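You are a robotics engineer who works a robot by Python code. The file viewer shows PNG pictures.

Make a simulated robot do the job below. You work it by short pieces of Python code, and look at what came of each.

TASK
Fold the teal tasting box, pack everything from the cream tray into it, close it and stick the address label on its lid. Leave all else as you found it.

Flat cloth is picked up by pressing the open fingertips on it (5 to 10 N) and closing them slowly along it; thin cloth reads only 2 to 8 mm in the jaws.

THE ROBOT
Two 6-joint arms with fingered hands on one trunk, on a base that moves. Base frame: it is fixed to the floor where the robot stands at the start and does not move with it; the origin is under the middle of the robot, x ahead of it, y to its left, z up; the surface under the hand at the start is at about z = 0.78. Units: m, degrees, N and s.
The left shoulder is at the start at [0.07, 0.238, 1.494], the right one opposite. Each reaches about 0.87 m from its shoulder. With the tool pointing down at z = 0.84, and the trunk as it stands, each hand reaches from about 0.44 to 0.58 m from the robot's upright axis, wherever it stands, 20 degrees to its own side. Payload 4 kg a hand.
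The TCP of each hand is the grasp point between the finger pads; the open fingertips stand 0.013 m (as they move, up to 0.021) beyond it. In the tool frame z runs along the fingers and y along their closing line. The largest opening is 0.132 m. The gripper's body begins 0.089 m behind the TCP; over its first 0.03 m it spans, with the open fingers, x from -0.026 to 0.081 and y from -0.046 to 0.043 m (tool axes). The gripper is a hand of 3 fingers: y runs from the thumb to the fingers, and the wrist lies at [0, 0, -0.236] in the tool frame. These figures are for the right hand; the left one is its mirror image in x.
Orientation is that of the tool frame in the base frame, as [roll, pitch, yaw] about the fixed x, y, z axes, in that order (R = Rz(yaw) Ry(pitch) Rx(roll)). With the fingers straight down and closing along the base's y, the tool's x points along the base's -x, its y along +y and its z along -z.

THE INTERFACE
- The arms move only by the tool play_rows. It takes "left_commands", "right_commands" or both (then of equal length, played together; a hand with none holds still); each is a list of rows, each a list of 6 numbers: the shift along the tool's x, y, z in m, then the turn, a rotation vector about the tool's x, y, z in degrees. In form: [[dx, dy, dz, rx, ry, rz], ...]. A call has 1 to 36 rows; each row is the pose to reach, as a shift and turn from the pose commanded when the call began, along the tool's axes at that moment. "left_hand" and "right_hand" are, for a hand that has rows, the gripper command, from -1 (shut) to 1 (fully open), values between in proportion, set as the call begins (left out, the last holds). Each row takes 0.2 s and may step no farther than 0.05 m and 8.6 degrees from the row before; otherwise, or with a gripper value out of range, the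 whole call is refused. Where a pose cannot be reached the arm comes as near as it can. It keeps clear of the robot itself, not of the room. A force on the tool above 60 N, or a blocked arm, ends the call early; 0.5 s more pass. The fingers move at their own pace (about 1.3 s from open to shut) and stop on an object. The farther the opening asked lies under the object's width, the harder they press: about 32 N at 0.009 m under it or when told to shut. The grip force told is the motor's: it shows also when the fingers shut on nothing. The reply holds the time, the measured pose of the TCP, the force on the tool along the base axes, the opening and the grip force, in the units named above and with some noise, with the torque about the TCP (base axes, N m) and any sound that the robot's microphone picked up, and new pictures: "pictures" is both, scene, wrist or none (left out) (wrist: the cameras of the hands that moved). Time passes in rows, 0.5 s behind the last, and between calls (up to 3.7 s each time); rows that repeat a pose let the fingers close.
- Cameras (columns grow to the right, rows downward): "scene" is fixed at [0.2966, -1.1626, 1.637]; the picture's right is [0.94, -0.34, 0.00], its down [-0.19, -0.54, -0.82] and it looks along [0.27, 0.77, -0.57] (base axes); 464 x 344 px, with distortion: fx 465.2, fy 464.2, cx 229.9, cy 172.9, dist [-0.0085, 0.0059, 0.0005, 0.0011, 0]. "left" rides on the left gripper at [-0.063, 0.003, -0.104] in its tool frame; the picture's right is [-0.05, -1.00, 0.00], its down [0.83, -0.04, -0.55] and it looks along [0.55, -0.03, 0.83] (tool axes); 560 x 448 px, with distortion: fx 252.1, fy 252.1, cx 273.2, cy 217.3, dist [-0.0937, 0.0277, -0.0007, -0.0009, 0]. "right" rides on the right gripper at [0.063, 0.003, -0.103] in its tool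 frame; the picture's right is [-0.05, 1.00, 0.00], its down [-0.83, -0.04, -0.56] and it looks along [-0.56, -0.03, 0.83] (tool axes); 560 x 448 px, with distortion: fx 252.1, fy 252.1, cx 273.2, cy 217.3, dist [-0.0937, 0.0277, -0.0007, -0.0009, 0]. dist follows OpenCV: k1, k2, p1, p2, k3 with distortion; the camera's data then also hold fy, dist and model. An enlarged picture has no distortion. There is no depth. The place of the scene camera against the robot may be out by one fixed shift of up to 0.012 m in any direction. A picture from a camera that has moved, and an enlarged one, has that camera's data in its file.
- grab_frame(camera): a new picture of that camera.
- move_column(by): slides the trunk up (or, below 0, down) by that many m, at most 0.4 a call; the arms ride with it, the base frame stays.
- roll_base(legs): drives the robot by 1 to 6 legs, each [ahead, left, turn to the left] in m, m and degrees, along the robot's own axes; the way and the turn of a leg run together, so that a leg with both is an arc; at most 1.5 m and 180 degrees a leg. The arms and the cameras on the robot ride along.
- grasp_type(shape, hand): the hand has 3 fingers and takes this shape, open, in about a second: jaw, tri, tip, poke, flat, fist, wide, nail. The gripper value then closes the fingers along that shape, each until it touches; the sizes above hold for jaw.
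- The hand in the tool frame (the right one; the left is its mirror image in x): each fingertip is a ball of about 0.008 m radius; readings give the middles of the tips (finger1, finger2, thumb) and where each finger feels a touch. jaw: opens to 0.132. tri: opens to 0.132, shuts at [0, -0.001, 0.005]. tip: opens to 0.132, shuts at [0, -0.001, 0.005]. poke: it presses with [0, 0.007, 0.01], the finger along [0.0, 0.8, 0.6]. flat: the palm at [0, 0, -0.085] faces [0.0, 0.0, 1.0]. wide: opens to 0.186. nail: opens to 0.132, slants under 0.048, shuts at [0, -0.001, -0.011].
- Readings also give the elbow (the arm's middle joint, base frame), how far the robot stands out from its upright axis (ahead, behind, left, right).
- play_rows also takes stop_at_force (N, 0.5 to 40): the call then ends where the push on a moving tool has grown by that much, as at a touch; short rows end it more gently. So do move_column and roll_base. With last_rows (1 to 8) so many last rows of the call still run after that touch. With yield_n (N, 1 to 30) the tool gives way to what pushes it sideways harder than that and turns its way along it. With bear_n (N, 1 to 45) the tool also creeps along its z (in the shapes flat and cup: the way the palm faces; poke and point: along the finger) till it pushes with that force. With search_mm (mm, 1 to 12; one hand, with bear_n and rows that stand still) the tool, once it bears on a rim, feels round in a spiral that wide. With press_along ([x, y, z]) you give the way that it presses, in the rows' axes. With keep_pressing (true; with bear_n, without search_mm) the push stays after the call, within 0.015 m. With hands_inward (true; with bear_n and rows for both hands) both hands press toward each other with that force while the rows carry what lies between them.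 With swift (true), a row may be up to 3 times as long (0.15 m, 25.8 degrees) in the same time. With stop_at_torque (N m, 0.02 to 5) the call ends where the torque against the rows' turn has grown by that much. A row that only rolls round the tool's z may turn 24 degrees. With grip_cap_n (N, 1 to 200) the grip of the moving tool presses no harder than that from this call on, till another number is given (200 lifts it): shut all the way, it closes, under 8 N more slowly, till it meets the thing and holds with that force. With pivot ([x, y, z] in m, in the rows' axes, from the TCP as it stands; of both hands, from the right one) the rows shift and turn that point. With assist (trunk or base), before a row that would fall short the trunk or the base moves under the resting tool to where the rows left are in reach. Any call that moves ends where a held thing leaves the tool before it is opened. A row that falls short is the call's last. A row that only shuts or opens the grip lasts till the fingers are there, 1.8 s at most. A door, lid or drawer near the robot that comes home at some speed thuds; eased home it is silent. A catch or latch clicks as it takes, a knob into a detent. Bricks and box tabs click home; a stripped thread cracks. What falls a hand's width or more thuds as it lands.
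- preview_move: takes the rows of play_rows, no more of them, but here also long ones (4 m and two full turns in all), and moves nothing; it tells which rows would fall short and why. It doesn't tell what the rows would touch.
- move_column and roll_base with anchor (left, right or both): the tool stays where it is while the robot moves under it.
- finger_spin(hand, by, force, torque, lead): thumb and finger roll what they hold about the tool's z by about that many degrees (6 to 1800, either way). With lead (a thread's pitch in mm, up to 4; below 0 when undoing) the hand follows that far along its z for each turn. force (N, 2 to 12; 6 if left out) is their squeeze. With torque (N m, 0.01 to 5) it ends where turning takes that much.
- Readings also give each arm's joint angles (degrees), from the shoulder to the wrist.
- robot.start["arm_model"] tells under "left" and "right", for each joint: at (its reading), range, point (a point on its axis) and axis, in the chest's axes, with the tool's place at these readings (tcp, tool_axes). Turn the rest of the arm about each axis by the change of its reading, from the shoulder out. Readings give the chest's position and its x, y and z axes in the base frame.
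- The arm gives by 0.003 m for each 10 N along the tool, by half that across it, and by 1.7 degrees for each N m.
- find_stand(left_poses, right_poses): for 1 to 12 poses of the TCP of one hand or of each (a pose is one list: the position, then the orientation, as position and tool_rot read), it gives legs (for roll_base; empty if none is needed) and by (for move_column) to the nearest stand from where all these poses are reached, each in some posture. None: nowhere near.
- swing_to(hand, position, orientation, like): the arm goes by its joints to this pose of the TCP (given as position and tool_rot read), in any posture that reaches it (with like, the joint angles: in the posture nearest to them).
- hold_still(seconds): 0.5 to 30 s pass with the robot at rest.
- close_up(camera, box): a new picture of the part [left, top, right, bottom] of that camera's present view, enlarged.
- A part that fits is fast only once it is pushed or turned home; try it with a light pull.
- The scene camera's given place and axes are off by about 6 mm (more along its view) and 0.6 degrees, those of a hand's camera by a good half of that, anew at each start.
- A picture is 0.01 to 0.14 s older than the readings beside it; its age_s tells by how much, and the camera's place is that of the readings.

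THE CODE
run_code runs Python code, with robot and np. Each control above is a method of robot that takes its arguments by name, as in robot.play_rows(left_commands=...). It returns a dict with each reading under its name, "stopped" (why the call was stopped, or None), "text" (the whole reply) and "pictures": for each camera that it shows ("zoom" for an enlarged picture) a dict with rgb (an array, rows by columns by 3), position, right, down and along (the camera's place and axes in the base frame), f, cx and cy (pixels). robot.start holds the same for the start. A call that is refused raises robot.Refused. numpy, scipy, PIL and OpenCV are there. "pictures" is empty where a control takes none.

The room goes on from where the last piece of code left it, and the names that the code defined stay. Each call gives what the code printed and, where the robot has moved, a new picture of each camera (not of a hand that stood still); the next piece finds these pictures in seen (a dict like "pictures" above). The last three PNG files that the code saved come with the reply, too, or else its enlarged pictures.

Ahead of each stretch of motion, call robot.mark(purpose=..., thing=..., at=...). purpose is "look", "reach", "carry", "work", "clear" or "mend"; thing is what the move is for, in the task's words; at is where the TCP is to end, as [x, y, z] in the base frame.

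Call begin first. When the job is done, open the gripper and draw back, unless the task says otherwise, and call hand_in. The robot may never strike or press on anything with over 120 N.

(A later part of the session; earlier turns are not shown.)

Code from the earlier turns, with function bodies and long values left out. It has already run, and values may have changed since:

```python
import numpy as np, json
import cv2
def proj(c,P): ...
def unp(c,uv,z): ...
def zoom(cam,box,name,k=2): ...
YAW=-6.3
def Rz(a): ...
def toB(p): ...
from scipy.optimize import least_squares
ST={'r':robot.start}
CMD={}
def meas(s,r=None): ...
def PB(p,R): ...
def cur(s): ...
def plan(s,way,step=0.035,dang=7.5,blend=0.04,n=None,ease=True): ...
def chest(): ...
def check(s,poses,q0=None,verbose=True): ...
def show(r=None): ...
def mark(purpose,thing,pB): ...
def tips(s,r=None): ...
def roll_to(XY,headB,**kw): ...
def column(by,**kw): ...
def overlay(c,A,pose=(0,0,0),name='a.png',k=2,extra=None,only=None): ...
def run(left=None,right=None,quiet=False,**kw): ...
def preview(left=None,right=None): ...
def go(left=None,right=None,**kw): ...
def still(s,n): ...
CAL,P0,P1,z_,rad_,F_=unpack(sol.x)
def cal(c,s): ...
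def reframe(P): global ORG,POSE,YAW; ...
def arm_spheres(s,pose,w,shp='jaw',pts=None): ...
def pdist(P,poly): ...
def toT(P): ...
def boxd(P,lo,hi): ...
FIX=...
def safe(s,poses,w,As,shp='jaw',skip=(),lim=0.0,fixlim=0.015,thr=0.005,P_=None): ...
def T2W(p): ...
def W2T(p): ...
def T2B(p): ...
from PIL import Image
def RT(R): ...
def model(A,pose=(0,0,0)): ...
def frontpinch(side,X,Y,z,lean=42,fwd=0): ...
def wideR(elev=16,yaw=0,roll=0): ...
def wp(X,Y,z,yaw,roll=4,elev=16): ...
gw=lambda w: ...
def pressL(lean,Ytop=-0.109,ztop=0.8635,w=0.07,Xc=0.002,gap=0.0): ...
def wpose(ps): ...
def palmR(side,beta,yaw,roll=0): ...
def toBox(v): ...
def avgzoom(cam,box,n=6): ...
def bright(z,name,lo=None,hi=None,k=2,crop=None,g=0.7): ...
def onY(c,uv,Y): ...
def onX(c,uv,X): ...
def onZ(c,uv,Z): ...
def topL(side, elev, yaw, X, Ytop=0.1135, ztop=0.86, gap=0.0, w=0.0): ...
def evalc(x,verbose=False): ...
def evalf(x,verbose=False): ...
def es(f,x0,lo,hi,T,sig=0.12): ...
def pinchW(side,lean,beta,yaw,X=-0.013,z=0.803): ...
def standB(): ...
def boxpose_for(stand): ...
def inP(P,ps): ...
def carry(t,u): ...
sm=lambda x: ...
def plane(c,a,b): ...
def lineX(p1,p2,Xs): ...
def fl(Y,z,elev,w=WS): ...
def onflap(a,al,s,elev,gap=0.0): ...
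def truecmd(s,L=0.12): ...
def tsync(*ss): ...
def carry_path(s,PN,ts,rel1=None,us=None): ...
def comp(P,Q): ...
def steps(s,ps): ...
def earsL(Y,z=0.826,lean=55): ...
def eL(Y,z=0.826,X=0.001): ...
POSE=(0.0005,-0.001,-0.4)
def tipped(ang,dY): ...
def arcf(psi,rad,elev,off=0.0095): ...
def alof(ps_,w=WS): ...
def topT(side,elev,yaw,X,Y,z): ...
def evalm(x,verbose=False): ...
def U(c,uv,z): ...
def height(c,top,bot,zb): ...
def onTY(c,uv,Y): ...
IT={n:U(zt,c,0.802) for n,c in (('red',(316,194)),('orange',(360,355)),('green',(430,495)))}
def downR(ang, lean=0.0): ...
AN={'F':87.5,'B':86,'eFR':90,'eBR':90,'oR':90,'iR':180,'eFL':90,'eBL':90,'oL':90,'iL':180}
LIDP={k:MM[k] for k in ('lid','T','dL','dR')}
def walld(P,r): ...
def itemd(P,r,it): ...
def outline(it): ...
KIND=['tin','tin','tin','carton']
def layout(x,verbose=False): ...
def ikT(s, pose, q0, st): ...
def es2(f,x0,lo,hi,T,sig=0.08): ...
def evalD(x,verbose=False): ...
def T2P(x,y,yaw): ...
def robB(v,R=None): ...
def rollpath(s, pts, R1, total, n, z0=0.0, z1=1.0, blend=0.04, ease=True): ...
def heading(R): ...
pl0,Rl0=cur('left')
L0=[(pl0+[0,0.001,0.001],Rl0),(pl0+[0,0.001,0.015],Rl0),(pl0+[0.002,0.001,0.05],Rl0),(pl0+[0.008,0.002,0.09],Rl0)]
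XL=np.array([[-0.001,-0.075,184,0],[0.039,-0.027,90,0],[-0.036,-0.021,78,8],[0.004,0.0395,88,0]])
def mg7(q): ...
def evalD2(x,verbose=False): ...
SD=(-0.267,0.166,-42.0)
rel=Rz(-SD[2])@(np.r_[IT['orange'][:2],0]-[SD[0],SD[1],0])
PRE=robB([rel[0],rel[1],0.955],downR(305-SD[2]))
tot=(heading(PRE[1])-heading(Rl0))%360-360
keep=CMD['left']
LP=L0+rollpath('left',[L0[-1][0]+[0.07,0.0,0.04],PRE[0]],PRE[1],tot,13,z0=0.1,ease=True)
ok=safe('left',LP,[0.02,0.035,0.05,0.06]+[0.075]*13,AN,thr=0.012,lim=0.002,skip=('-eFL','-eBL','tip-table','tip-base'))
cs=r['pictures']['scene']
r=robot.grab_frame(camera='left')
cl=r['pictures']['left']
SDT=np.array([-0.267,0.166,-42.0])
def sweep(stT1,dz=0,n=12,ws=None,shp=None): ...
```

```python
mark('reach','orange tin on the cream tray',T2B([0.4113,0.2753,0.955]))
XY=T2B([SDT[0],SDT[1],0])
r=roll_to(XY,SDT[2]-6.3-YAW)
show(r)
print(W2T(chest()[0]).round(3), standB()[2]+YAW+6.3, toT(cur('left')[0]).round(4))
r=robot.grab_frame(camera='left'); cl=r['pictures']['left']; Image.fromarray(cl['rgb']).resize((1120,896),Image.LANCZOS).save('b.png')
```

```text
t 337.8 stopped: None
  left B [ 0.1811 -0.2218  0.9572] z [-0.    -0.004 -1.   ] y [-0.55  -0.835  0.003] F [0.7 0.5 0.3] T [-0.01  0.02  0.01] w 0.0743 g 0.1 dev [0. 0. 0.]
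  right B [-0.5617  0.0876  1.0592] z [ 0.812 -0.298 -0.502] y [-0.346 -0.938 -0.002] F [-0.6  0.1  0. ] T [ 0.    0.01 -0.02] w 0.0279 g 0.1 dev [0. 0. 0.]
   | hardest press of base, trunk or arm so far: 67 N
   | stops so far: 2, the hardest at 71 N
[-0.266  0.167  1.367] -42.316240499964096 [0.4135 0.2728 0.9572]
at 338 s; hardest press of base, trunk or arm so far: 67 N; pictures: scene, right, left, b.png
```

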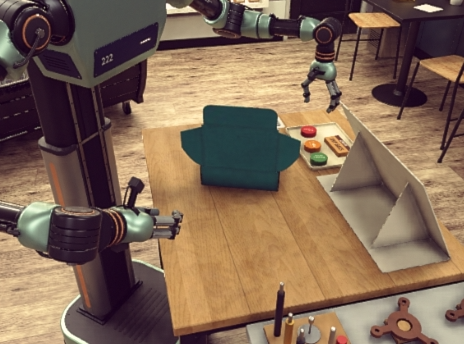

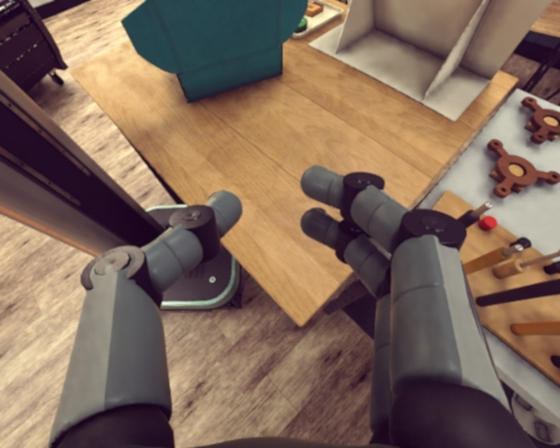

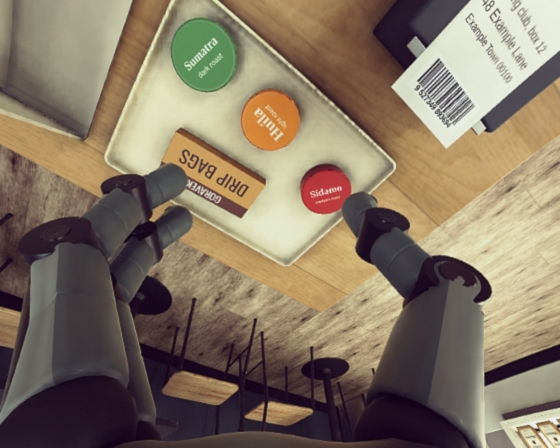

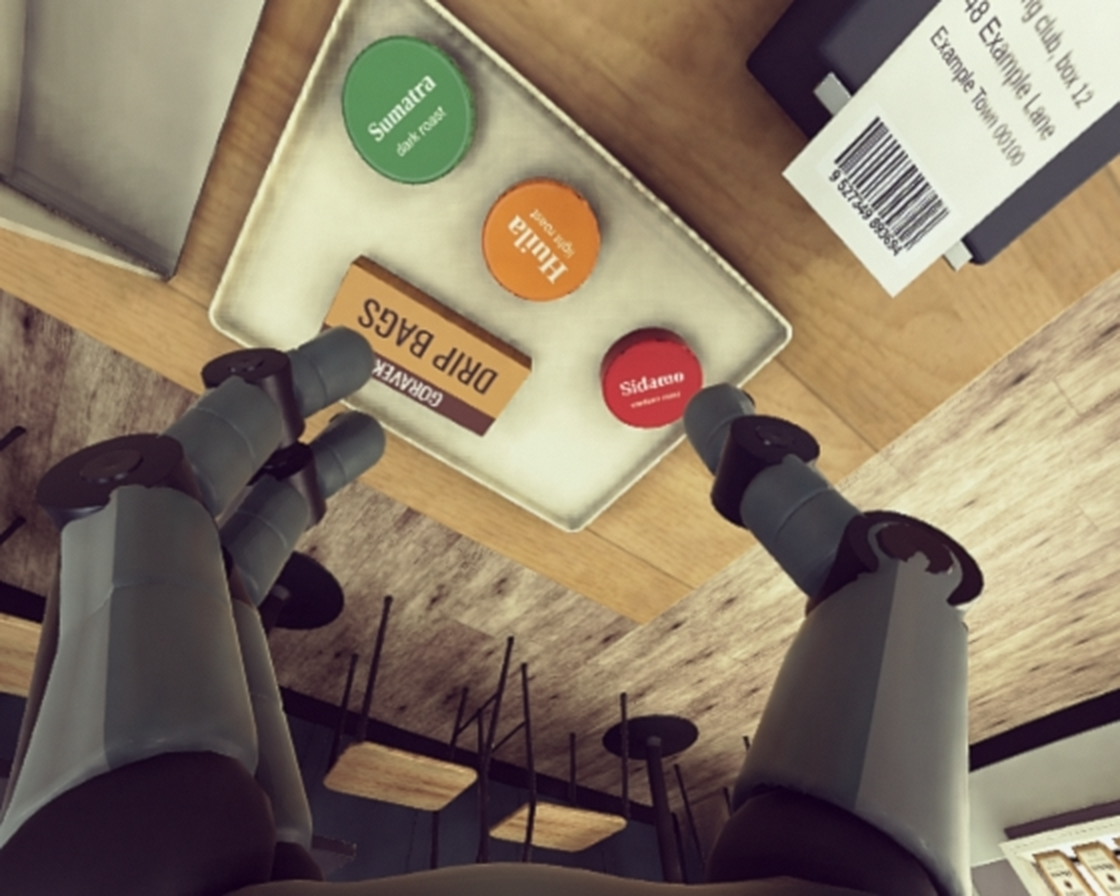

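```python
c1=cal(cl,'left'); VIEW1=c1
def circ_fit(c,rgbtest,z,seed,rad=0.0295):
    # edge points of the coloured top by colour mask
    a=c['rgb'].astype(float); m=rgbtest(a).astype(np.uint8)
    n,lab=cv2.connectedComponents(m); k=lab[int(seed[1]),int(seed[0])]
    cnts,_=cv2.findContours((lab==k).astype(np.uint8),cv2.RETR_EXTERNAL,cv2.CHAIN_APPROX_NONE); q=max(cnts,key=len)[:,0].astype(float)
    P=W2T(unp(c,q,z))[:,:2]; return P
hsv=lambda a:cv2.cvtColor(a.astype(np.uint8),cv2.COLOR_RGB2HSV).astype(float)
tests={'green':lambda a:(a[...,1]>a[...,0]+15),'orange':lambda a:(a[...,0]>a[...,2]+90)&(hsv(a)[...,1]>150),'red':lambda a:(a[...,0]>a[...,1]+50)&(hsv(a)[...,1]>140)&(a[...,1]<90)}
for k,seed in (('green',(190,35)),('orange',(255,135)),('red',(326,178))):
    P=circ_fit(c1,tests[k],0.802,seed)
    camxy=W2T(c1['position'])[:2]; c0=P.mean(0); d=(c0-camxy)/np.linalg.norm(c0-camxy)
    sel=(P-c0)@d>-0.005   # far half is the top edge
    s=least_squares(lambda x:np.linalg.norm(P[sel]-x[:2],axis=1)-x[2],np.r_[c0,0.03],loss='soft_l1',f_scale=0.0005)
    print(k,s.x.round(4),IT[k])
for uv in ((361,256),(532,358),(484,435)): print(U(c1,uv,0.800).round(4))
print('tray',[U(c1,uv,0.793).round(4) for uv in ((210,318),(574,530),(792,330))])
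print('label',[U(c1,uv,0.853).round(4) for uv in ((783,175),(893,296))])
zoom('left',(90,0,410,270),'a.png',2.5)
```

```text
green [0.3982 0.1914 0.0286] [0.40182084 0.19449459 0.802     ]
orange [0.4082 0.2721 0.0281] [0.41133888 0.27534588 0.802     ]
red [0.432  0.3699 0.0277] [0.43511265 0.374642   0.802     ]
[0.4675 0.2034 0.8   ]
[0.4611 0.3061 0.8   ]
[0.5206 0.3132 0.8   ]
tray [array([0.5531, 0.1469, 0.793 ]), array([0.5548, 0.4126, 0.793 ]), array([0.3598, 0.4141, 0.793 ])]
label [array([0.3223, 0.3221, 0.853 ]), array([0.322 , 0.3975, 0.853 ])]
at 338 s; hardest press of base, trunk or arm so far: 67 N; pictures: a.png
```

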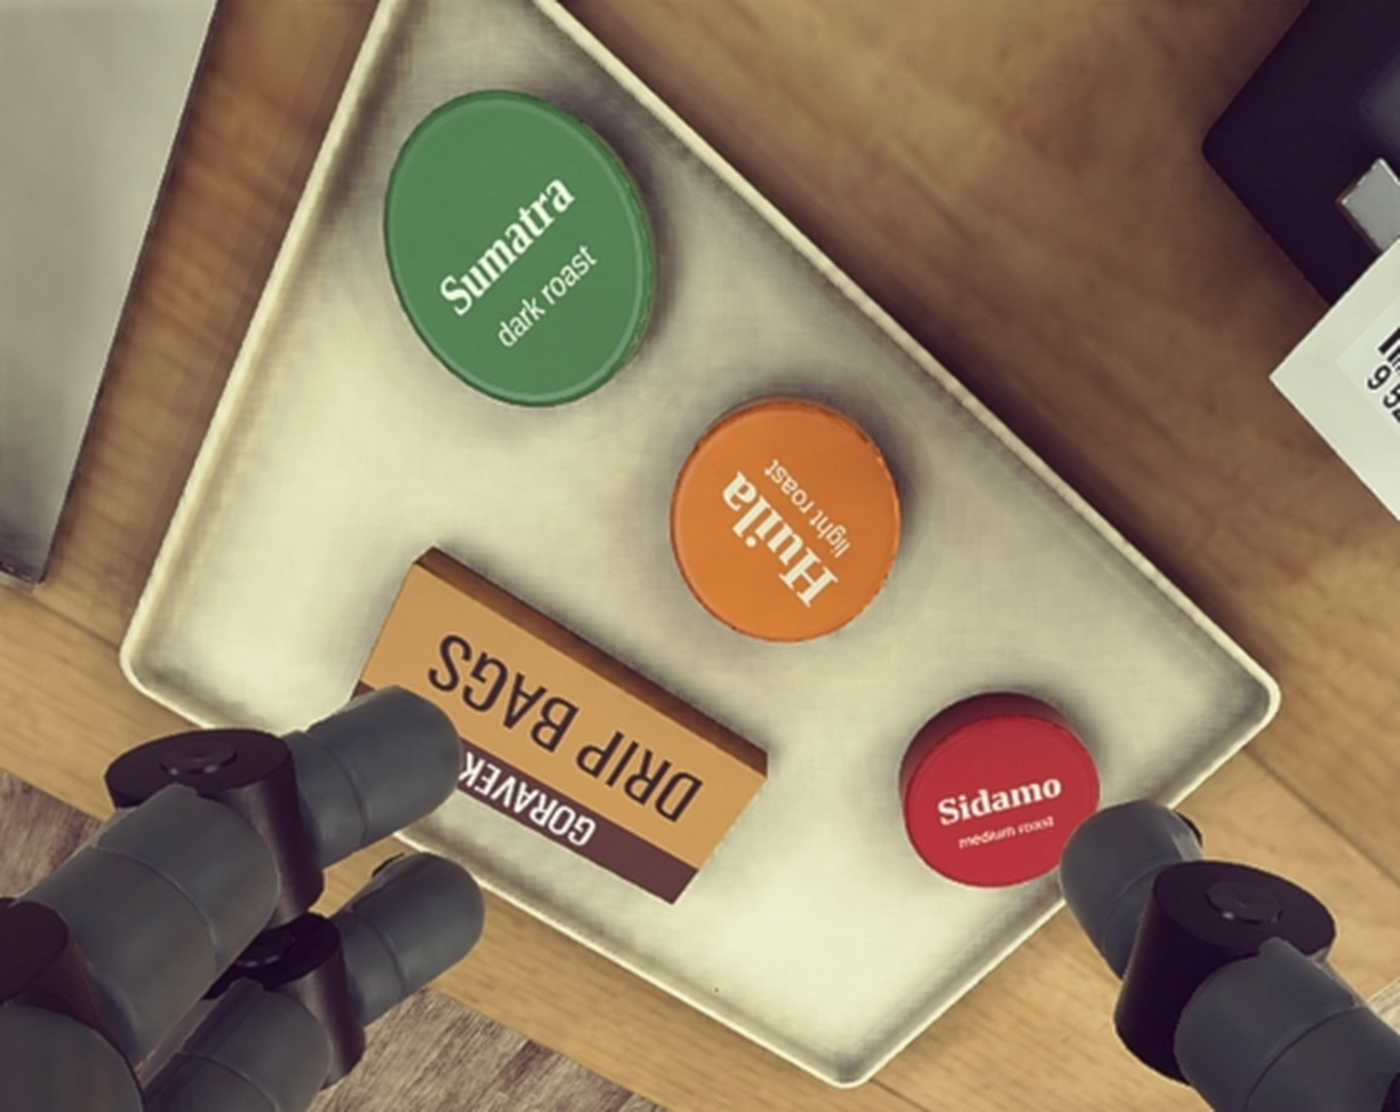

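```python
mark('reach','orange tin on the cream tray',T2B([0.4135,0.2728,0.917]))
r=column(-0.04); show(r)
r=robot.grab_frame(camera='left'); cl=r['pictures']['left']; c2=cal(cl,'left'); VIEW2=c2
def tinfit(c,k,z=0.802,guess=None):
    g=IT[k] if guess is None else guess
    for off in ((0.02,0),(0,0.02),(-0.02,0),(0,-0.02),(0.014,0.014),(-0.014,-0.014)):
        seed=proj(c,T2W([g[0]+off[0],g[1]+off[1],z]))[0]
        if 0<=seed[0]<559 and 0<=seed[1]<447 and tests[k](c['rgb'].astype(float))[int(seed[1]),int(seed[0])]: break
    else: return None
    P=circ_fit(c,tests[k],z,seed); camxy=W2T(c['position'])[:2]; c0=P.mean(0); d=(c0-camxy)/np.linalg.norm(c0-camxy); sel=(P-c0)@d>-0.008
    s=least_squares(lambda x:np.linalg.norm(P[sel]-x[:2],axis=1)-x[2],np.r_[c0,0.03],loss='soft_l1',f_scale=0.0003); return s.x
for k in ('green','orange','red'): print(k,tinfit(c2,k), tinfit(c1,k))
print(W2T(c1['position']),W2T(c2['position']))
Image.fromarray(cl['rgb']).resize((1120,896),Image.LANCZOS).save('b.png')
```

```text
t 338.9 stopped: None
  left B [ 0.1822 -0.2223  0.9168] z [-0.    -0.004 -1.   ] y [-0.55  -0.835  0.003] F [ 0.2  0.5 -0.4] T [ 0.02  0.01 -0.02] w 0.0743 g 0.0 dev [0. 0. 0.]
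  right B [-0.562   0.088   1.0195] z [ 0.812 -0.299 -0.502] y [-0.346 -0.938 -0.001] F [ 0.4  0.1 -0.2] T [-0.04  0.01  0.02] w 0.0279 g 0.0 dev [0. 0. 0.]
   | hardest press of base, trunk or arm so far: 67 N
   | stops so far: 2, the hardest at 71 N
green [0.39890591 0.19135682 0.02865261] [0.39821159 0.19142759 0.02858889]
orange [0.40869055 0.27181156 0.02822302] [0.40816867 0.2720439  0.02809608]
red [0.4444083  0.37379347 0.01739443] [0.43193896 0.36985507 0.0278002 ]
[0.36055118 0.23985278 1.05760655] [0.36259934 0.2403773  1.01720432]
at 339 s; hardest press of base, trunk or arm so far: 67 N; pictures: scene, right, left, b.png
```

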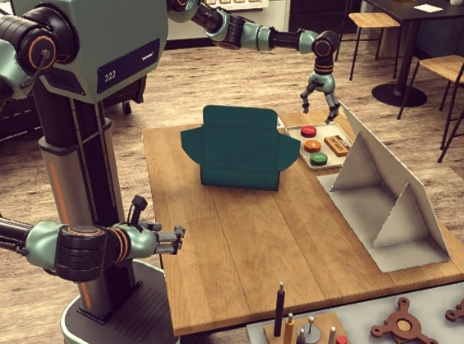

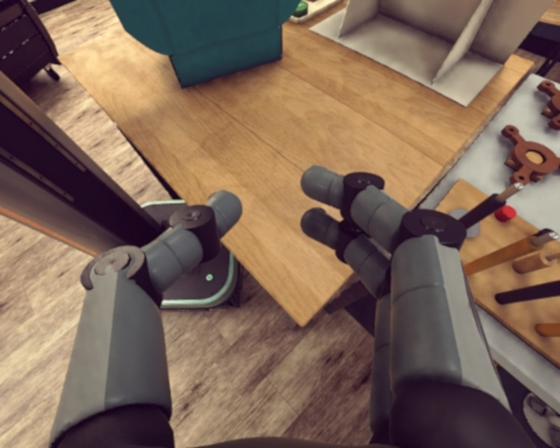

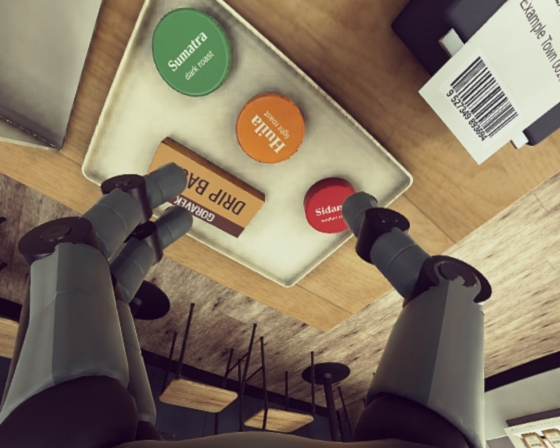

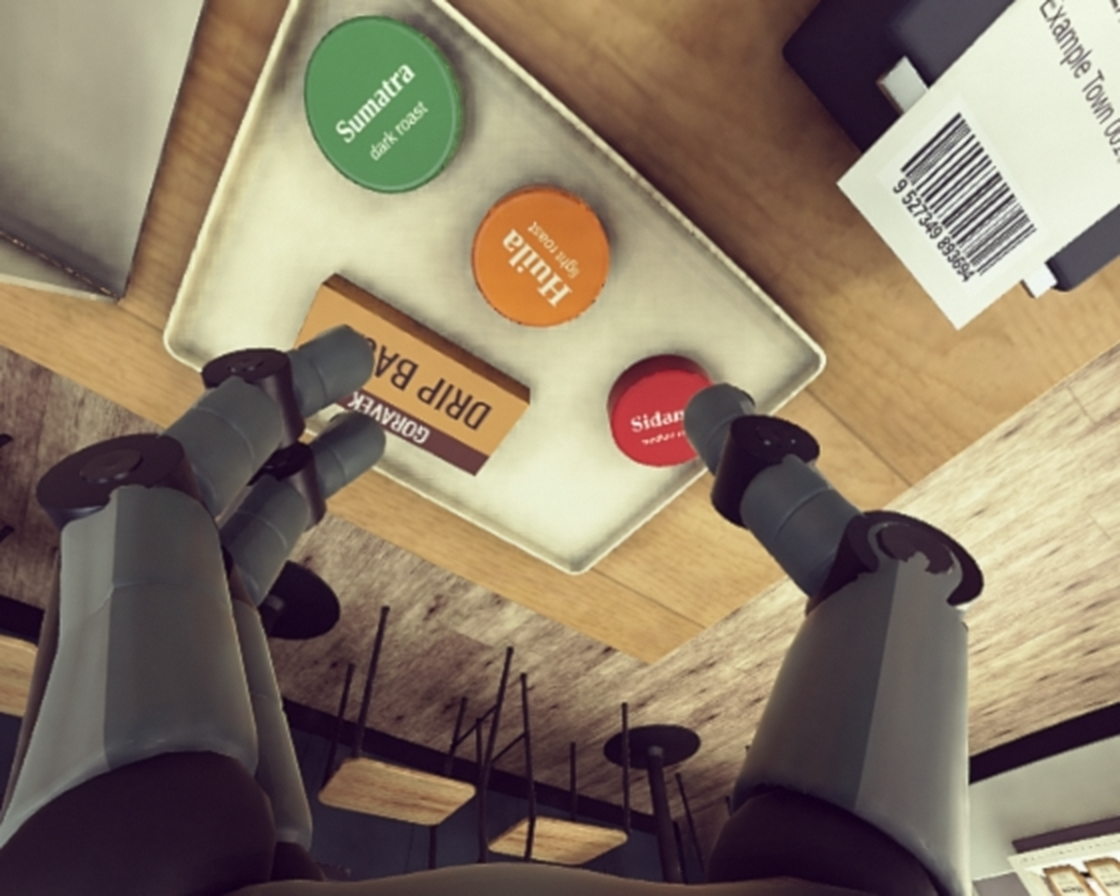

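```python
tsync('left')
OFF=np.array([-0.003,-0.0035,0])
pk=T2B([0.4092,0.2716,0.799]); Rk=RT(downR(305))
ps=plan('left',[(pk+[0,0,0.04],Rk),(pk,Rk)],step=0.03)
print(len(ps), safe('left',ps,0.075,AN,skip=('tray','tip-table')))
print(preview(left=ps)['text'])
o=check('left',ps); qk=o[-1][0]
n,P,r_=arm_spheres('left',ps[-1],0.075,'jaw',o[-1][1])
for k,poly in model(AN).items():
    d=pdist(P,poly)-r_
    if d.min()<0.06: print(k,d.min().round(3),n[d.argmin()])
print(pk, heading(Rk))
```

```text
left rows 5 min margin 21.7 err 0.0000 jump 5 end q [  7.  41.  72.  41. -84. -24.]
5 True
every row is in reach
left fingertips at the last pose, as now bent (base frame): [[1.034, -0.015, 0.794], [1.055, -0.004, 0.793], [1.001, 0.071, 0.795]]
left rows 5 min margin 21.7 err 0.0000 jump 5 end q [  7.  41.  72.  41. -84. -24.]
[ 0.17835667 -0.21828078  0.799     ] -123.00000000000003
at 339 s; hardest press of base, trunk or arm so far: 67 N; pictures: scene
```

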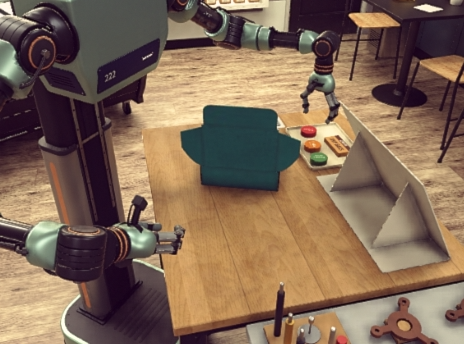

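```python
mark('reach','orange tin',pk)
r=run(left=ps)
F=np.array(r['left_force'])
if abs(F[2])<6 and r['stopped'] is None:
    r=run(left=still('left',1),left_hand=gw(0.040),grip_cap_n=15)
    print(tips('left').round(4), r['left_fingertips'])
```

```text
t 340.6 stopped: None
  left B [ 0.1786 -0.2186  0.7974] z [-0.002 -0.003 -1.   ] y [-0.545 -0.839  0.003] F [-0.3 -0.1  2.6] T [-0.1   0.04 -0.01] w 0.0743 g 0.1 dev [ 0.0002 -0.0003 -0.0016]
  right B [-0.5623  0.0869  1.0204] z [ 0.812 -0.298 -0.502] y [-0.346 -0.938 -0.002] F [-0.1  0.5 -0.5] T [-0.01  0.02  0.01] w 0.0279 g 0.0 dev [-0.0003 -0.0011  0.0009]
   | left_touch: [-, [0.0113, 0.0464, 0.0145], -]
   | left joints allow a turn about the tool's z of: [140.0, -190.0]
   | hardest press of base, trunk or arm so far: 67 N
   | stops so far: 2, the hardest at 71 N
t 341.9 stopped: None
  left B [ 0.1784 -0.2185  0.7973] z [-0.003 -0.002 -1.   ] y [-0.545 -0.839  0.003] F [-0.7 -0.5  1.4] T [-0.08  0.04  0.04] w 0.0495 g 15.0 dev [ 0.0001 -0.0003 -0.0017]
  right B [-0.5623  0.0865  1.0204] z [ 0.812 -0.298 -0.502] y [-0.346 -0.938 -0.002] F [-0.4 -0.1 -0.1] T [-0.02 -0.   -0.05] w 0.0279 g 0.1 dev [-0.0004 -0.0014  0.0009]
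   | left_mean force: [-0.07, -0.45, 1.72]
   | left_touch: [[-0.0104, 0.0303, 0.0069], [0.0096, 0.0277, 0.0051], [-0.0007, -0.0266, 0.0043]]
   | right_mean force: [0.16, -0.08, 0.18]
   | left joints allow a turn about the tool's z of: [140.0, -190.0]
   | hardest press of base, trunk or arm so far: 67 N
   | stops so far: 2, the hardest at 71 N
[[ 0.1495 -0.2401  0.792 ]
 [ 0.1706 -0.2538  0.7925]
 [ 0.196  -0.1915  0.7932]] [[-0.0125, 0.0338, 0.0054], [0.0126, 0.0338, 0.0049], [0.0, -0.0322, 0.004]]
at 342 s; hardest press of base, trunk or arm so far: 67 N; pictures: scene, left
```

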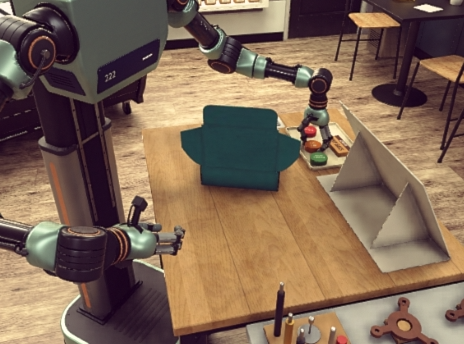

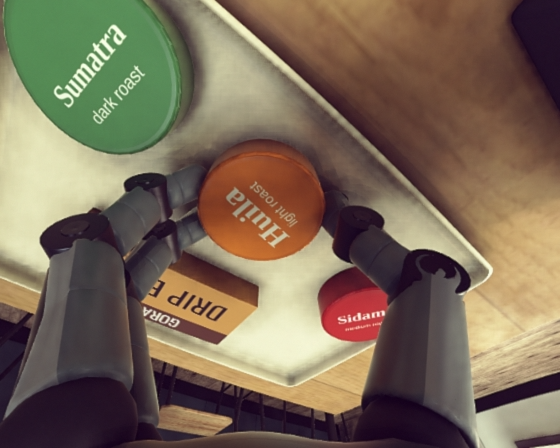

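```python
p0,R0=cur('left'); R1=downR(184)
pa=np.array([0.002,-0.072,0.888])
ps=plan('left',[(p0+[0,0,0.035],R0),(np.array([0.15,-0.19,0.895]),downR(228)),(pa,R1)],step=0.04,blend=0.04)
ok=safe('left',ps,0.05,AN,skip=('tray','tip-table'))
print(len(ps),ok,[p[0].round(3) for p in ps])
if ok:
    mark('carry','orange tin into the box',pa)
    r=go(left=ps+[ps[-1]])
    r=robot.grab_frame(camera='left'); cl=r['pictures']['left']; c3=cal(cl,'left'); overlay(c3,AN,POSE,'a.png',2)
```

```text
left rows 10 min margin 4.1 err 0.0000 jump 9 end q [  -8.   25.  122.   27. -111.  -51.]
10 True [array([ 0.178, -0.218,  0.818]), array([ 0.169, -0.209,  0.853]), array([ 0.154, -0.195,  0.884]), array([ 0.132, -0.176,  0.894]), array([ 0.108, -0.156,  0.893]), array([ 0.084, -0.138,  0.892]), array([ 0.061, -0.119,  0.891]), array([ 0.037, -0.1  ,  0.89 ]), array([ 0.013, -0.081,  0.889]), array([ 0.002, -0.072,  0.888])]
t 344.2 stopped: None
  left B [ 0.0014 -0.0704  0.8896] z [ 0.002  0.002 -1.   ] y [-0.997 -0.071 -0.002] F [ 0.2  0.1 -0.3] T [0.02 0.   0.05] w 0.0491 g 14.9 dev [-0.0006  0.0016  0.0016]
  right B [-0.5618  0.0872  1.0206] z [ 0.812 -0.298 -0.502] y [-0.346 -0.938 -0.002] F [-0.4 -0.2  0.6] T [ 0.01  0.   -0.01] w 0.0279 g 0.1 dev [ 0.0002 -0.0008  0.0011]
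   | left_touch: [[-0.0099, 0.0286, 0.0062], [0.0108, 0.0276, 0.0047], [0.0005, -0.0265, 0.0036]]
   | left joints allow a turn about the tool's z of: [120.0, -220.0]
   | hardest press of base, trunk or arm so far: 67 N
   | stops so far: 2, the hardest at 71 N
at 344 s; hardest press of base, trunk or arm so far: 67 N; pictures: scene, left, a.png
```

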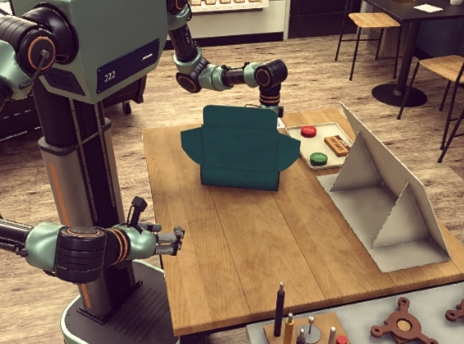

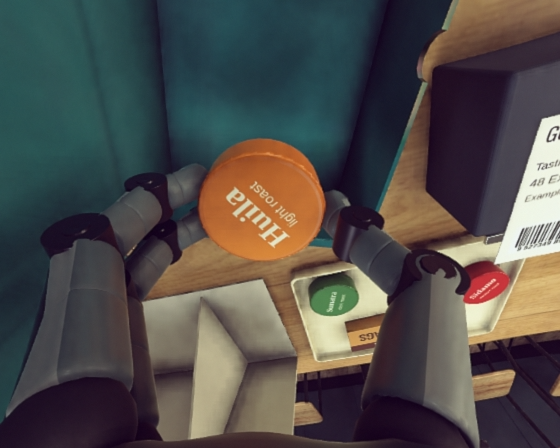

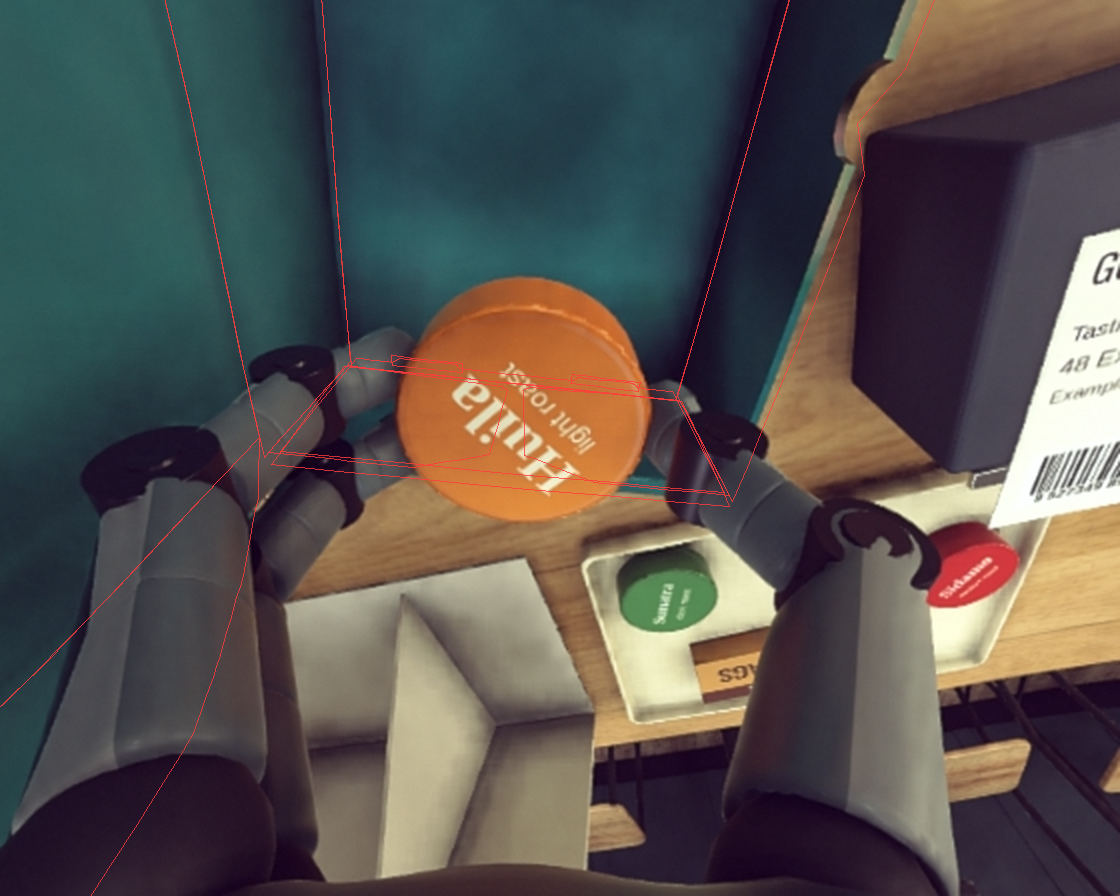

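```python
Z=[robot.grab_frame(camera='left')['pictures']['left'] for _ in range(6)]
z=dict(Z[0]); z['rgb']=np.mean([a['rgb'].astype(float) for a in Z],0); c3=cal(z,'left')
bright(z,'a.png',lo=np.array([10,10,15]),hi=np.array([90,140,140]),k=3,crop=(60,0,480,290))
for k,v in model(AN).items(): print(k,v.round(4).tolist() if k in('F','B','oR','iR','base','floor','bottom') else '')
```

```text
base [[0.076, 0.1185, 0.7828], [0.076, -0.1185, 0.7828], [-0.076, -0.1185, 0.7828], [-0.076, 0.1185, 0.7828]]
F [[0.076, 0.116, 0.7828], [0.0793, 0.116, 0.8577], [0.0793, 0.011, 0.8577], [0.0788, 0.0, 0.8467], [0.0793, -0.011, 0.8577], [0.0793, -0.116, 0.8577], [0.076, -0.116, 0.7828]]
B [[-0.076, 0.116, 0.7828], [-0.0812, 0.116, 0.8576], [-0.0812, -0.116, 0.8576], [-0.076, -0.116, 0.7828]]
lid 
T 
eFL 
eBL 
oL 
iL 
dL 
slotL0 
slotL1 
eFR 
eBR 
oR [[0.079, -0.1185, 0.7828], [0.079, -0.1185, 0.8578], [-0.079, -0.1185, 0.8578], [-0.079, -0.1185, 0.7828]]
iR [[0.075, -0.1125, 0.8578], [0.072, -0.1125, 0.7858], [0.056, -0.1125, 0.7858], [0.054, -0.1125, 0.7818], [0.028, -0.1125, 0.7818], [0.026, -0.1125, 0.7858], [-0.026, -0.1125, 0.7858], [-0.028, -0.1125, 0.7818], [-0.054, -0.1125, 0.7818], [-0.056, -0.1125, 0.7858], [-0.072, -0.1125, 0.7858], [-0.075, -0.1125, 0.8578]]
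dR 
slotR0 
slotR1
at 344 s; hardest press of base, trunk or arm so far: 67 N; pictures: a.png
```

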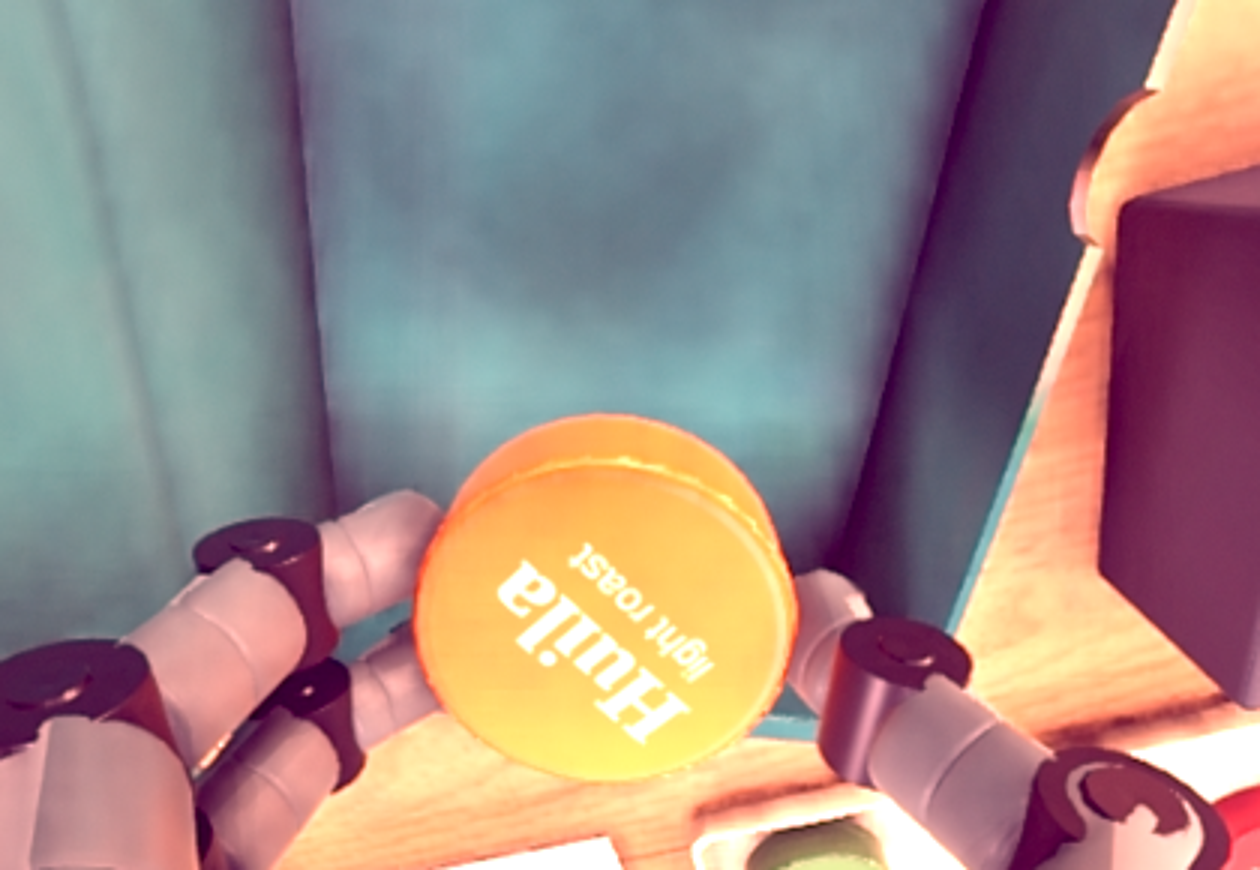

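```python
def q3(uv,o=(60,0),k=3): return ((uv[0]+.5)/k-.5+o[0],(uv[1]+.5)/k-.5+o[1])
for nm,uv,zz in (('back crease',(292,20),0.783),('back crease',(333,500),0.783),('front crease',(982,10),0.783),('front crease',(848,530),0.783),
  ('front top inner',(1172,10),0.858),('front top inner',(1085,255),0.858),('front top inner',(955,610),0.858),('front top outer',(965,620),0.858),('lid hinge',(60,30),0.858),('lid hinge',(165,500),0.858),
  ('right top inner',(790,717),0.859),('right top outer',(790,738),0.859),('notch',(1150,90),0.858),('notch',(1088,243),0.858)):
    print(nm,toB(unp(c3,q3(uv),zz)[0]).round(4))
```

```text
back crease [-0.0788  0.0117  0.783 ]
back crease [-0.0787 -0.1023  0.783 ]
front crease [0.0718 0.0321 0.783 ]
front crease [ 0.0738 -0.094   0.783 ]
front top inner [0.0726 0.0212 0.858 ]
front top inner [ 0.0733 -0.0107  0.858 ]
front top inner [ 0.074  -0.0778  0.858 ]
front top outer [ 0.077  -0.0798  0.858 ]
lid hinge [-0.0835 -0.0003  0.858 ]
lid hinge [-0.0829 -0.0718  0.858 ]
right top inner [ 0.0459 -0.1082  0.859 ]
right top outer [ 0.0473 -0.1141  0.859 ]
notch [0.0739 0.012  0.858 ]
notch [ 0.073  -0.0089  0.858 ]
at 344 s; hardest press of base, trunk or arm so far: 67 N; pictures: none, as the robot has not moved
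```

```python
reframe((-0.003,0.0025,0.4))
AN['B']=86.3; AN['F']=88.5
TINR=0.028
def itemd(P,r,it):
    q=P[:,:2]-it[1]; top=np.clip(P[:,2]-0.804,0,None)
    if it[0]=='tin': d=np.linalg.norm(q,axis=1)-TINR
    else:
        q=np.abs(q@Rz(it[2])[:2,:2])-[0.027,0.0545]; d=np.linalg.norm(np.maximum(q,0),axis=1)+np.minimum(q.max(1),0)
    return (np.hypot(np.maximum(d,0),top)+np.minimum(d,0)*(top==0)-r).min()
def outline(it):
    if it[0]=='tin': a=np.linspace(0,2*np.pi,24,endpoint=False); q=TINR*np.c_[np.cos(a),np.sin(a)]
    else:
        q=np.array([[x,y] for x in (-0.027,0.027) for y in np.linspace(-0.0545,0.0545,9)]+[[x,y] for y in (-0.0545,0.0545) for x in (-0.013,0,0.013)])@Rz(it[2])[:2,:2].T
    return np.c_[q+it[1],np.full(len(q),0.79)]
def layout(x,verbose=False):
    x=np.reshape(x,(4,4)); its=[]; worst=9; 
    for k in range(4):
        X,Y,ang,lean=x[k]; it=(KIND[k],np.array([X,Y]),ang); w=0.059 if k<3 else 0.061
        n,P,r=arm_spheres('left',(np.array([X,Y,0.7985]),downR(ang,lean)),w,'jaw'); O=outline(it)
        a=walld(P,r); b=min((pdist(P,v)-r).min() for v in LIDP.values())*0.5; c=min([9]+[itemd(P,r,j) for j in its]); d=min([walld(O,0)]+[itemd(O,0,j) for j in its])
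        its.append(it); m=min(a,b,c,d); worst=min(worst,m)
        if verbose: print(KIND[k],x[k].round(3),'wall %.1f lid %.1f digits %.1f item %.1f'%(a*1000,b*2000,min(c,.099)*1000,d*1000))
    return worst*1000
layout(XL,True)
X2=np.array([[-0.001,-0.076,182,0],[0.040,-0.024,90,0],[-0.032,-0.016,84,3],[0.002,0.040,90,0]]); print(); layout(X2,True)
X2=np.array([[-0.001,-0.076,182,0],[0.040,-0.024,90,0],[-0.034,-0.020,78,5],[0.002,0.040,90,0]]); print(); layout(X2,True)
# tin in hand
print(cur('left')[0], tips('left').round(4))
```

```text
frame [ 0.7432 -0.025   0.    ] 62.1 robot at [-0.167  0.366  1.327]
tin [ -0.001  -0.075 184.      0.   ] wall 7.8 lid 16.1 digits 99.0 item 7.5
tin [ 0.039 -0.027 90.     0.   ] wall 13.4 lid 72.6 digits 4.0 item 6.7
tin [-0.036 -0.021 78.     8.   ] wall 21.6 lid 16.3 digits 8.0 item 8.4
carton [ 0.004  0.04  88.     0.   ] wall 4.6 lid 37.7 digits 6.2 item 7.0

tin [ -0.001  -0.076 182.      0.   ] wall 8.6 lid 16.4 digits 99.0 item 6.5
tin [ 0.04  -0.024 90.     0.   ] wall 12.4 lid 73.6 digits 5.8 item 6.7
tin [-0.032 -0.016 84.     3.   ] wall 26.4 lid 8.7 digits 3.2 item 11.6
carton [ 0.002  0.04  90.     0.   ] wall 4.4 lid 35.7 digits 0.3 item 1.8

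tin [ -0.001  -0.076 182.      0.   ] wall 8.6 lid 16.4 digits 99.0 item 6.5
tin [ 0.04  -0.024 90.     0.   ] wall 12.4 lid 73.6 digits 5.8 item 6.7
tin [-0.034 -0.02  78.     5.   ] wall 23.8 lid 11.6 digits 7.2 item 9.0
carton [ 0.002  0.04  90.     0.   ] wall 4.4 lid 35.7 digits 3.7 item 5.4
[ 0.00447977 -0.07453309  0.888     ] [[-0.0306 -0.0626  0.8842]
 [-0.029  -0.0876  0.8846]
 [ 0.0361 -0.0708  0.8857]]
at 344 s; hardest press of base, trunk or arm so far: 67 N; pictures: none, as the robot has not moved
```

```python
p0,R0=cur('left'); pl=np.array([0.0,-0.0775,0.7965]); Rl=downR(183)
ps=plan('left',[(pl+[0,0,0.07],Rl),(pl,Rl)],step=0.025,blend=0.01)
print(len(ps),safe('left',ps,0.05,AN,skip=('tip-base','tip-table')))
mark('carry','orange tin into the box',pl)
r=go(left=ps)
dz=toB(meas('left')[0])[2]
if r['stopped'] is None and dz<0.799:
    mark('clear','orange tin',pl)
    r=run(left=still('left',1),left_hand=gw(0.060))
```

```text
left rows 5 min margin 5.6 err 0.0000 jump 4 end q [-11.  17. 109.  17. -97. -61.]
5 True
t 345.5 stopped: None
  left B [-0.0009 -0.0769  0.797 ] z [ 0.001  0.007 -1.   ] y [-0.998 -0.056 -0.002] F [ 1.9 -0.7  3.6] T [-0.05  0.1   0.01] w 0.0492 g 15.6 dev [-0.0009  0.0006  0.0005]
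  right B [-0.558   0.0885  1.0207] z [ 0.81  -0.304 -0.502] y [-0.352 -0.936 -0.002] F [-0.1  1.3 -0.4] T [-0.03  0.02 -0.01] w 0.0279 g 0.1 dev [ 0.0003 -0.0008  0.0012]
   | left_touch: [[-0.0103, 0.0294, 0.0072], [0.0105, 0.0276, 0.0053], [0.0002, -0.0269, 0.0041]]
   | left joints allow a turn about the tool's z of: [110.0, -230.0]
   | hardest press of base, trunk or arm so far: 67 N
   | stops so far: 2, the hardest at 71 N
t 346.8 stopped: None
  left B [-0.0001 -0.0758  0.7976] z [-0.     0.005 -1.   ] y [-0.998 -0.056  0.   ] F [ 1.4 -0.4  3.7] T [-0.02  0.12  0.02] w 0.0591 g 0.1 dev [-0.0001  0.0017  0.0011]
  right B [-0.5578  0.0887  1.0208] z [ 0.81  -0.304 -0.502] y [-0.352 -0.936 -0.002] F [0.  0.1 0.1] T [0.01 0.02 0.  ] w 0.0279 g 0.1 dev [ 0.0006 -0.0007  0.0013]
   | left_mean force: [0.76, 0.72, 3.26]
   | left_touch: [[-0.0101, 0.0401, 0.0155], [0.012, 0.0389, 0.0148], -]
   | right_mean force: [0.01, 0.17, 0.04]
   | left joints allow a turn about the tool's z of: [110.0, -230.0]
   | hardest press of base, trunk or arm so far: 67 N
   | stops so far: 2, the hardest at 71 N
at 347 s; hardest press of base, trunk or arm so far: 67 N; pictures: scene, left
```

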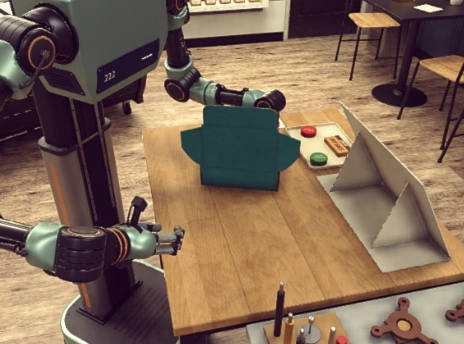

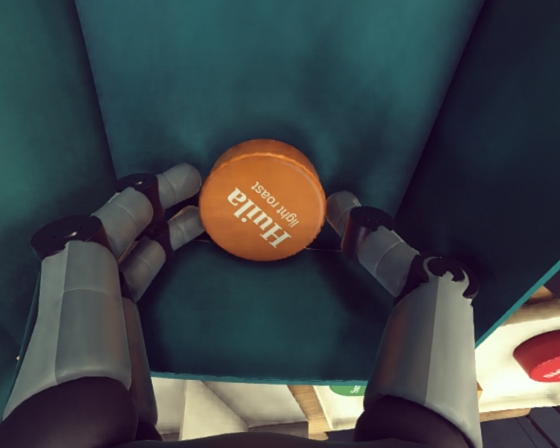

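```python
tsync('left'); p0,R0=cur('left')
def hdB(angT): return angT-6.3-YAW
pk=T2B([0.4328,0.3695,0.7995]); Rk=downR(hdB(190))
up=np.array([p0[0],p0[1],0.89]); mid=T2B([0.375,0.255,0.895]); 
psA=plan('left',[(up,R0),(mid,downR(hdB(208))),(pk+[0,0,0.085],Rk),(pk,Rk)],step=0.04,blend=0.03)
k0=next(i for i,p in enumerate(psA) if p[0][2]>0.885)+1
ws=[0.06]*k0+[0.075]*(len(psA)-k0)
ok=safe('left',psA,ws,AN,skip=('tray','tip-table','tip-base'),fixlim=0.012)
print(len(psA),k0,ok); print(np.array([toT(p[0]) for p in psA]).round(3))
```

```text
left rows 15 min margin 4.0 err 0.0000 jump 11 end q [   3.   51.   63.   53.  -76. -149.]
15 3 True
[[0.208 0.157 0.816]
 [0.208 0.157 0.854]
 [0.214 0.161 0.889]
 [0.241 0.177 0.891]
 [0.268 0.192 0.892]
 [0.295 0.208 0.893]
 [0.321 0.224 0.893]
 [0.349 0.24  0.894]
 [0.375 0.258 0.895]
 [0.393 0.291 0.892]
 [0.41  0.324 0.889]
 [0.427 0.358 0.885]
 [0.433 0.37  0.856]
 [0.433 0.37  0.817]
 [0.433 0.37  0.8  ]]
at 347 s; hardest press of base, trunk or arm so far: 67 N; pictures: scene
```

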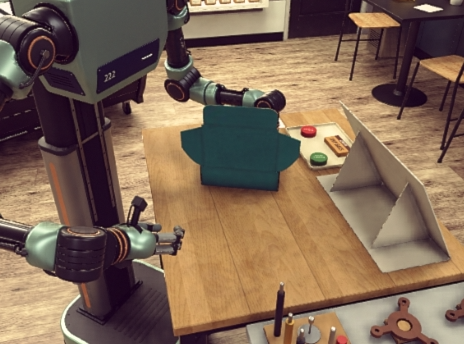

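```python
pa=pk+[0,0,0.075]
psA=plan('left',[(up,R0),(mid,downR(hdB(208))),(pa,Rk)],step=0.04,blend=0.03)
mark('reach','red tin',pk)
r=go(left=psA,quiet=True); print(r['stopped'],r['left_force'])
r2=robot.grab_frame(camera='left'); cl=r2['pictures']['left']; c4=cal(cl,'left')
f=tinfit(c4,'red',0.803,guess=[0.4328,0.3695]); print(f)
if r['stopped'] is None and f is not None and np.hypot(f[0]-0.4328,f[1]-0.3695)<0.006:
    pk=T2B([f[0],f[1],0.7995])
    ps=plan('left',[(pk+[0,0,0.03],Rk),(pk,Rk)],step=0.022,blend=0.01)
    r=go(left=ps,left_hand=gw(0.072))
    if r['stopped'] is None and abs(r['left_force'][2])<6:
        r=run(left=still('left',1),left_hand=gw(0.040),grip_cap_n=15)
Image.fromarray(cl['rgb']).resize((1120,896),Image.LANCZOS).save('b.png')
```

```text
None [-0.3, 0.4, 0.1]
[0.43461914 0.36913113 0.02798792]
t 352.0 stopped: None
  left B [ 0.2791 -0.2114  0.7984] z [ 0.001 -0.001 -1.   ] y [-0.524  0.852 -0.002] F [ 0.5 -0.7  0. ] T [ 0.04 -0.    0.02] w 0.0716 g 0.1 dev [-0.0007 -0.0016 -0.0011]
  right B [-0.5582  0.0875  1.0194] z [ 0.81  -0.302 -0.503] y [-0.351 -0.936 -0.003] F [0.2 0.5 0.3] T [ 0.02 -0.01 -0.01] w 0.0279 g 0.0 dev [ 0.0002 -0.0018 -0.0001]
   | left_touch: [[-0.0112, 0.0448, 0.0151], -, -]
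   | left joints allow a turn about the tool's z of: [20.0, -320.0]
   | hardest press of base, trunk or arm so far: 67 N
   | stops so far: 2, the hardest at 71 N
t 353.0 stopped: None
  left B [ 0.2806 -0.2099  0.7978] z [ 0.001 -0.001 -1.   ] y [-0.524  0.852 -0.002] F [-0.9  0.3 -0.5] T [-0.   -0.01 -0.02] w 0.0499 g 15.2 dev [ 0.0008 -0.0002 -0.0017]
  right B [-0.558   0.0873  1.0194] z [ 0.809 -0.306 -0.502] y [-0.354 -0.935 -0.001] F [-0.1 -0.7  0.1] T [-0.    0.02  0.04] w 0.0279 g 0.2 dev [ 0.0003 -0.0021 -0.0001]
   | left_mean force: [0.12, -0.29, 0.34]
   | left_touch: [[-0.0106, 0.0279, 0.005], [0.0098, 0.0271, 0.0047], [0.0002, -0.0269, 0.004]]
   | right_mean force: [-0.04, 0.02, 0.27]
   | left joints allow a turn about the tool's z of: [20.0, -320.0]
   | hardest press of base, trunk or arm so far: 67 N
   | stops so far: 2, the hardest at 71 N
at 353 s; hardest press of base, trunk or arm so far: 67 N; pictures: scene, left, b.png
```

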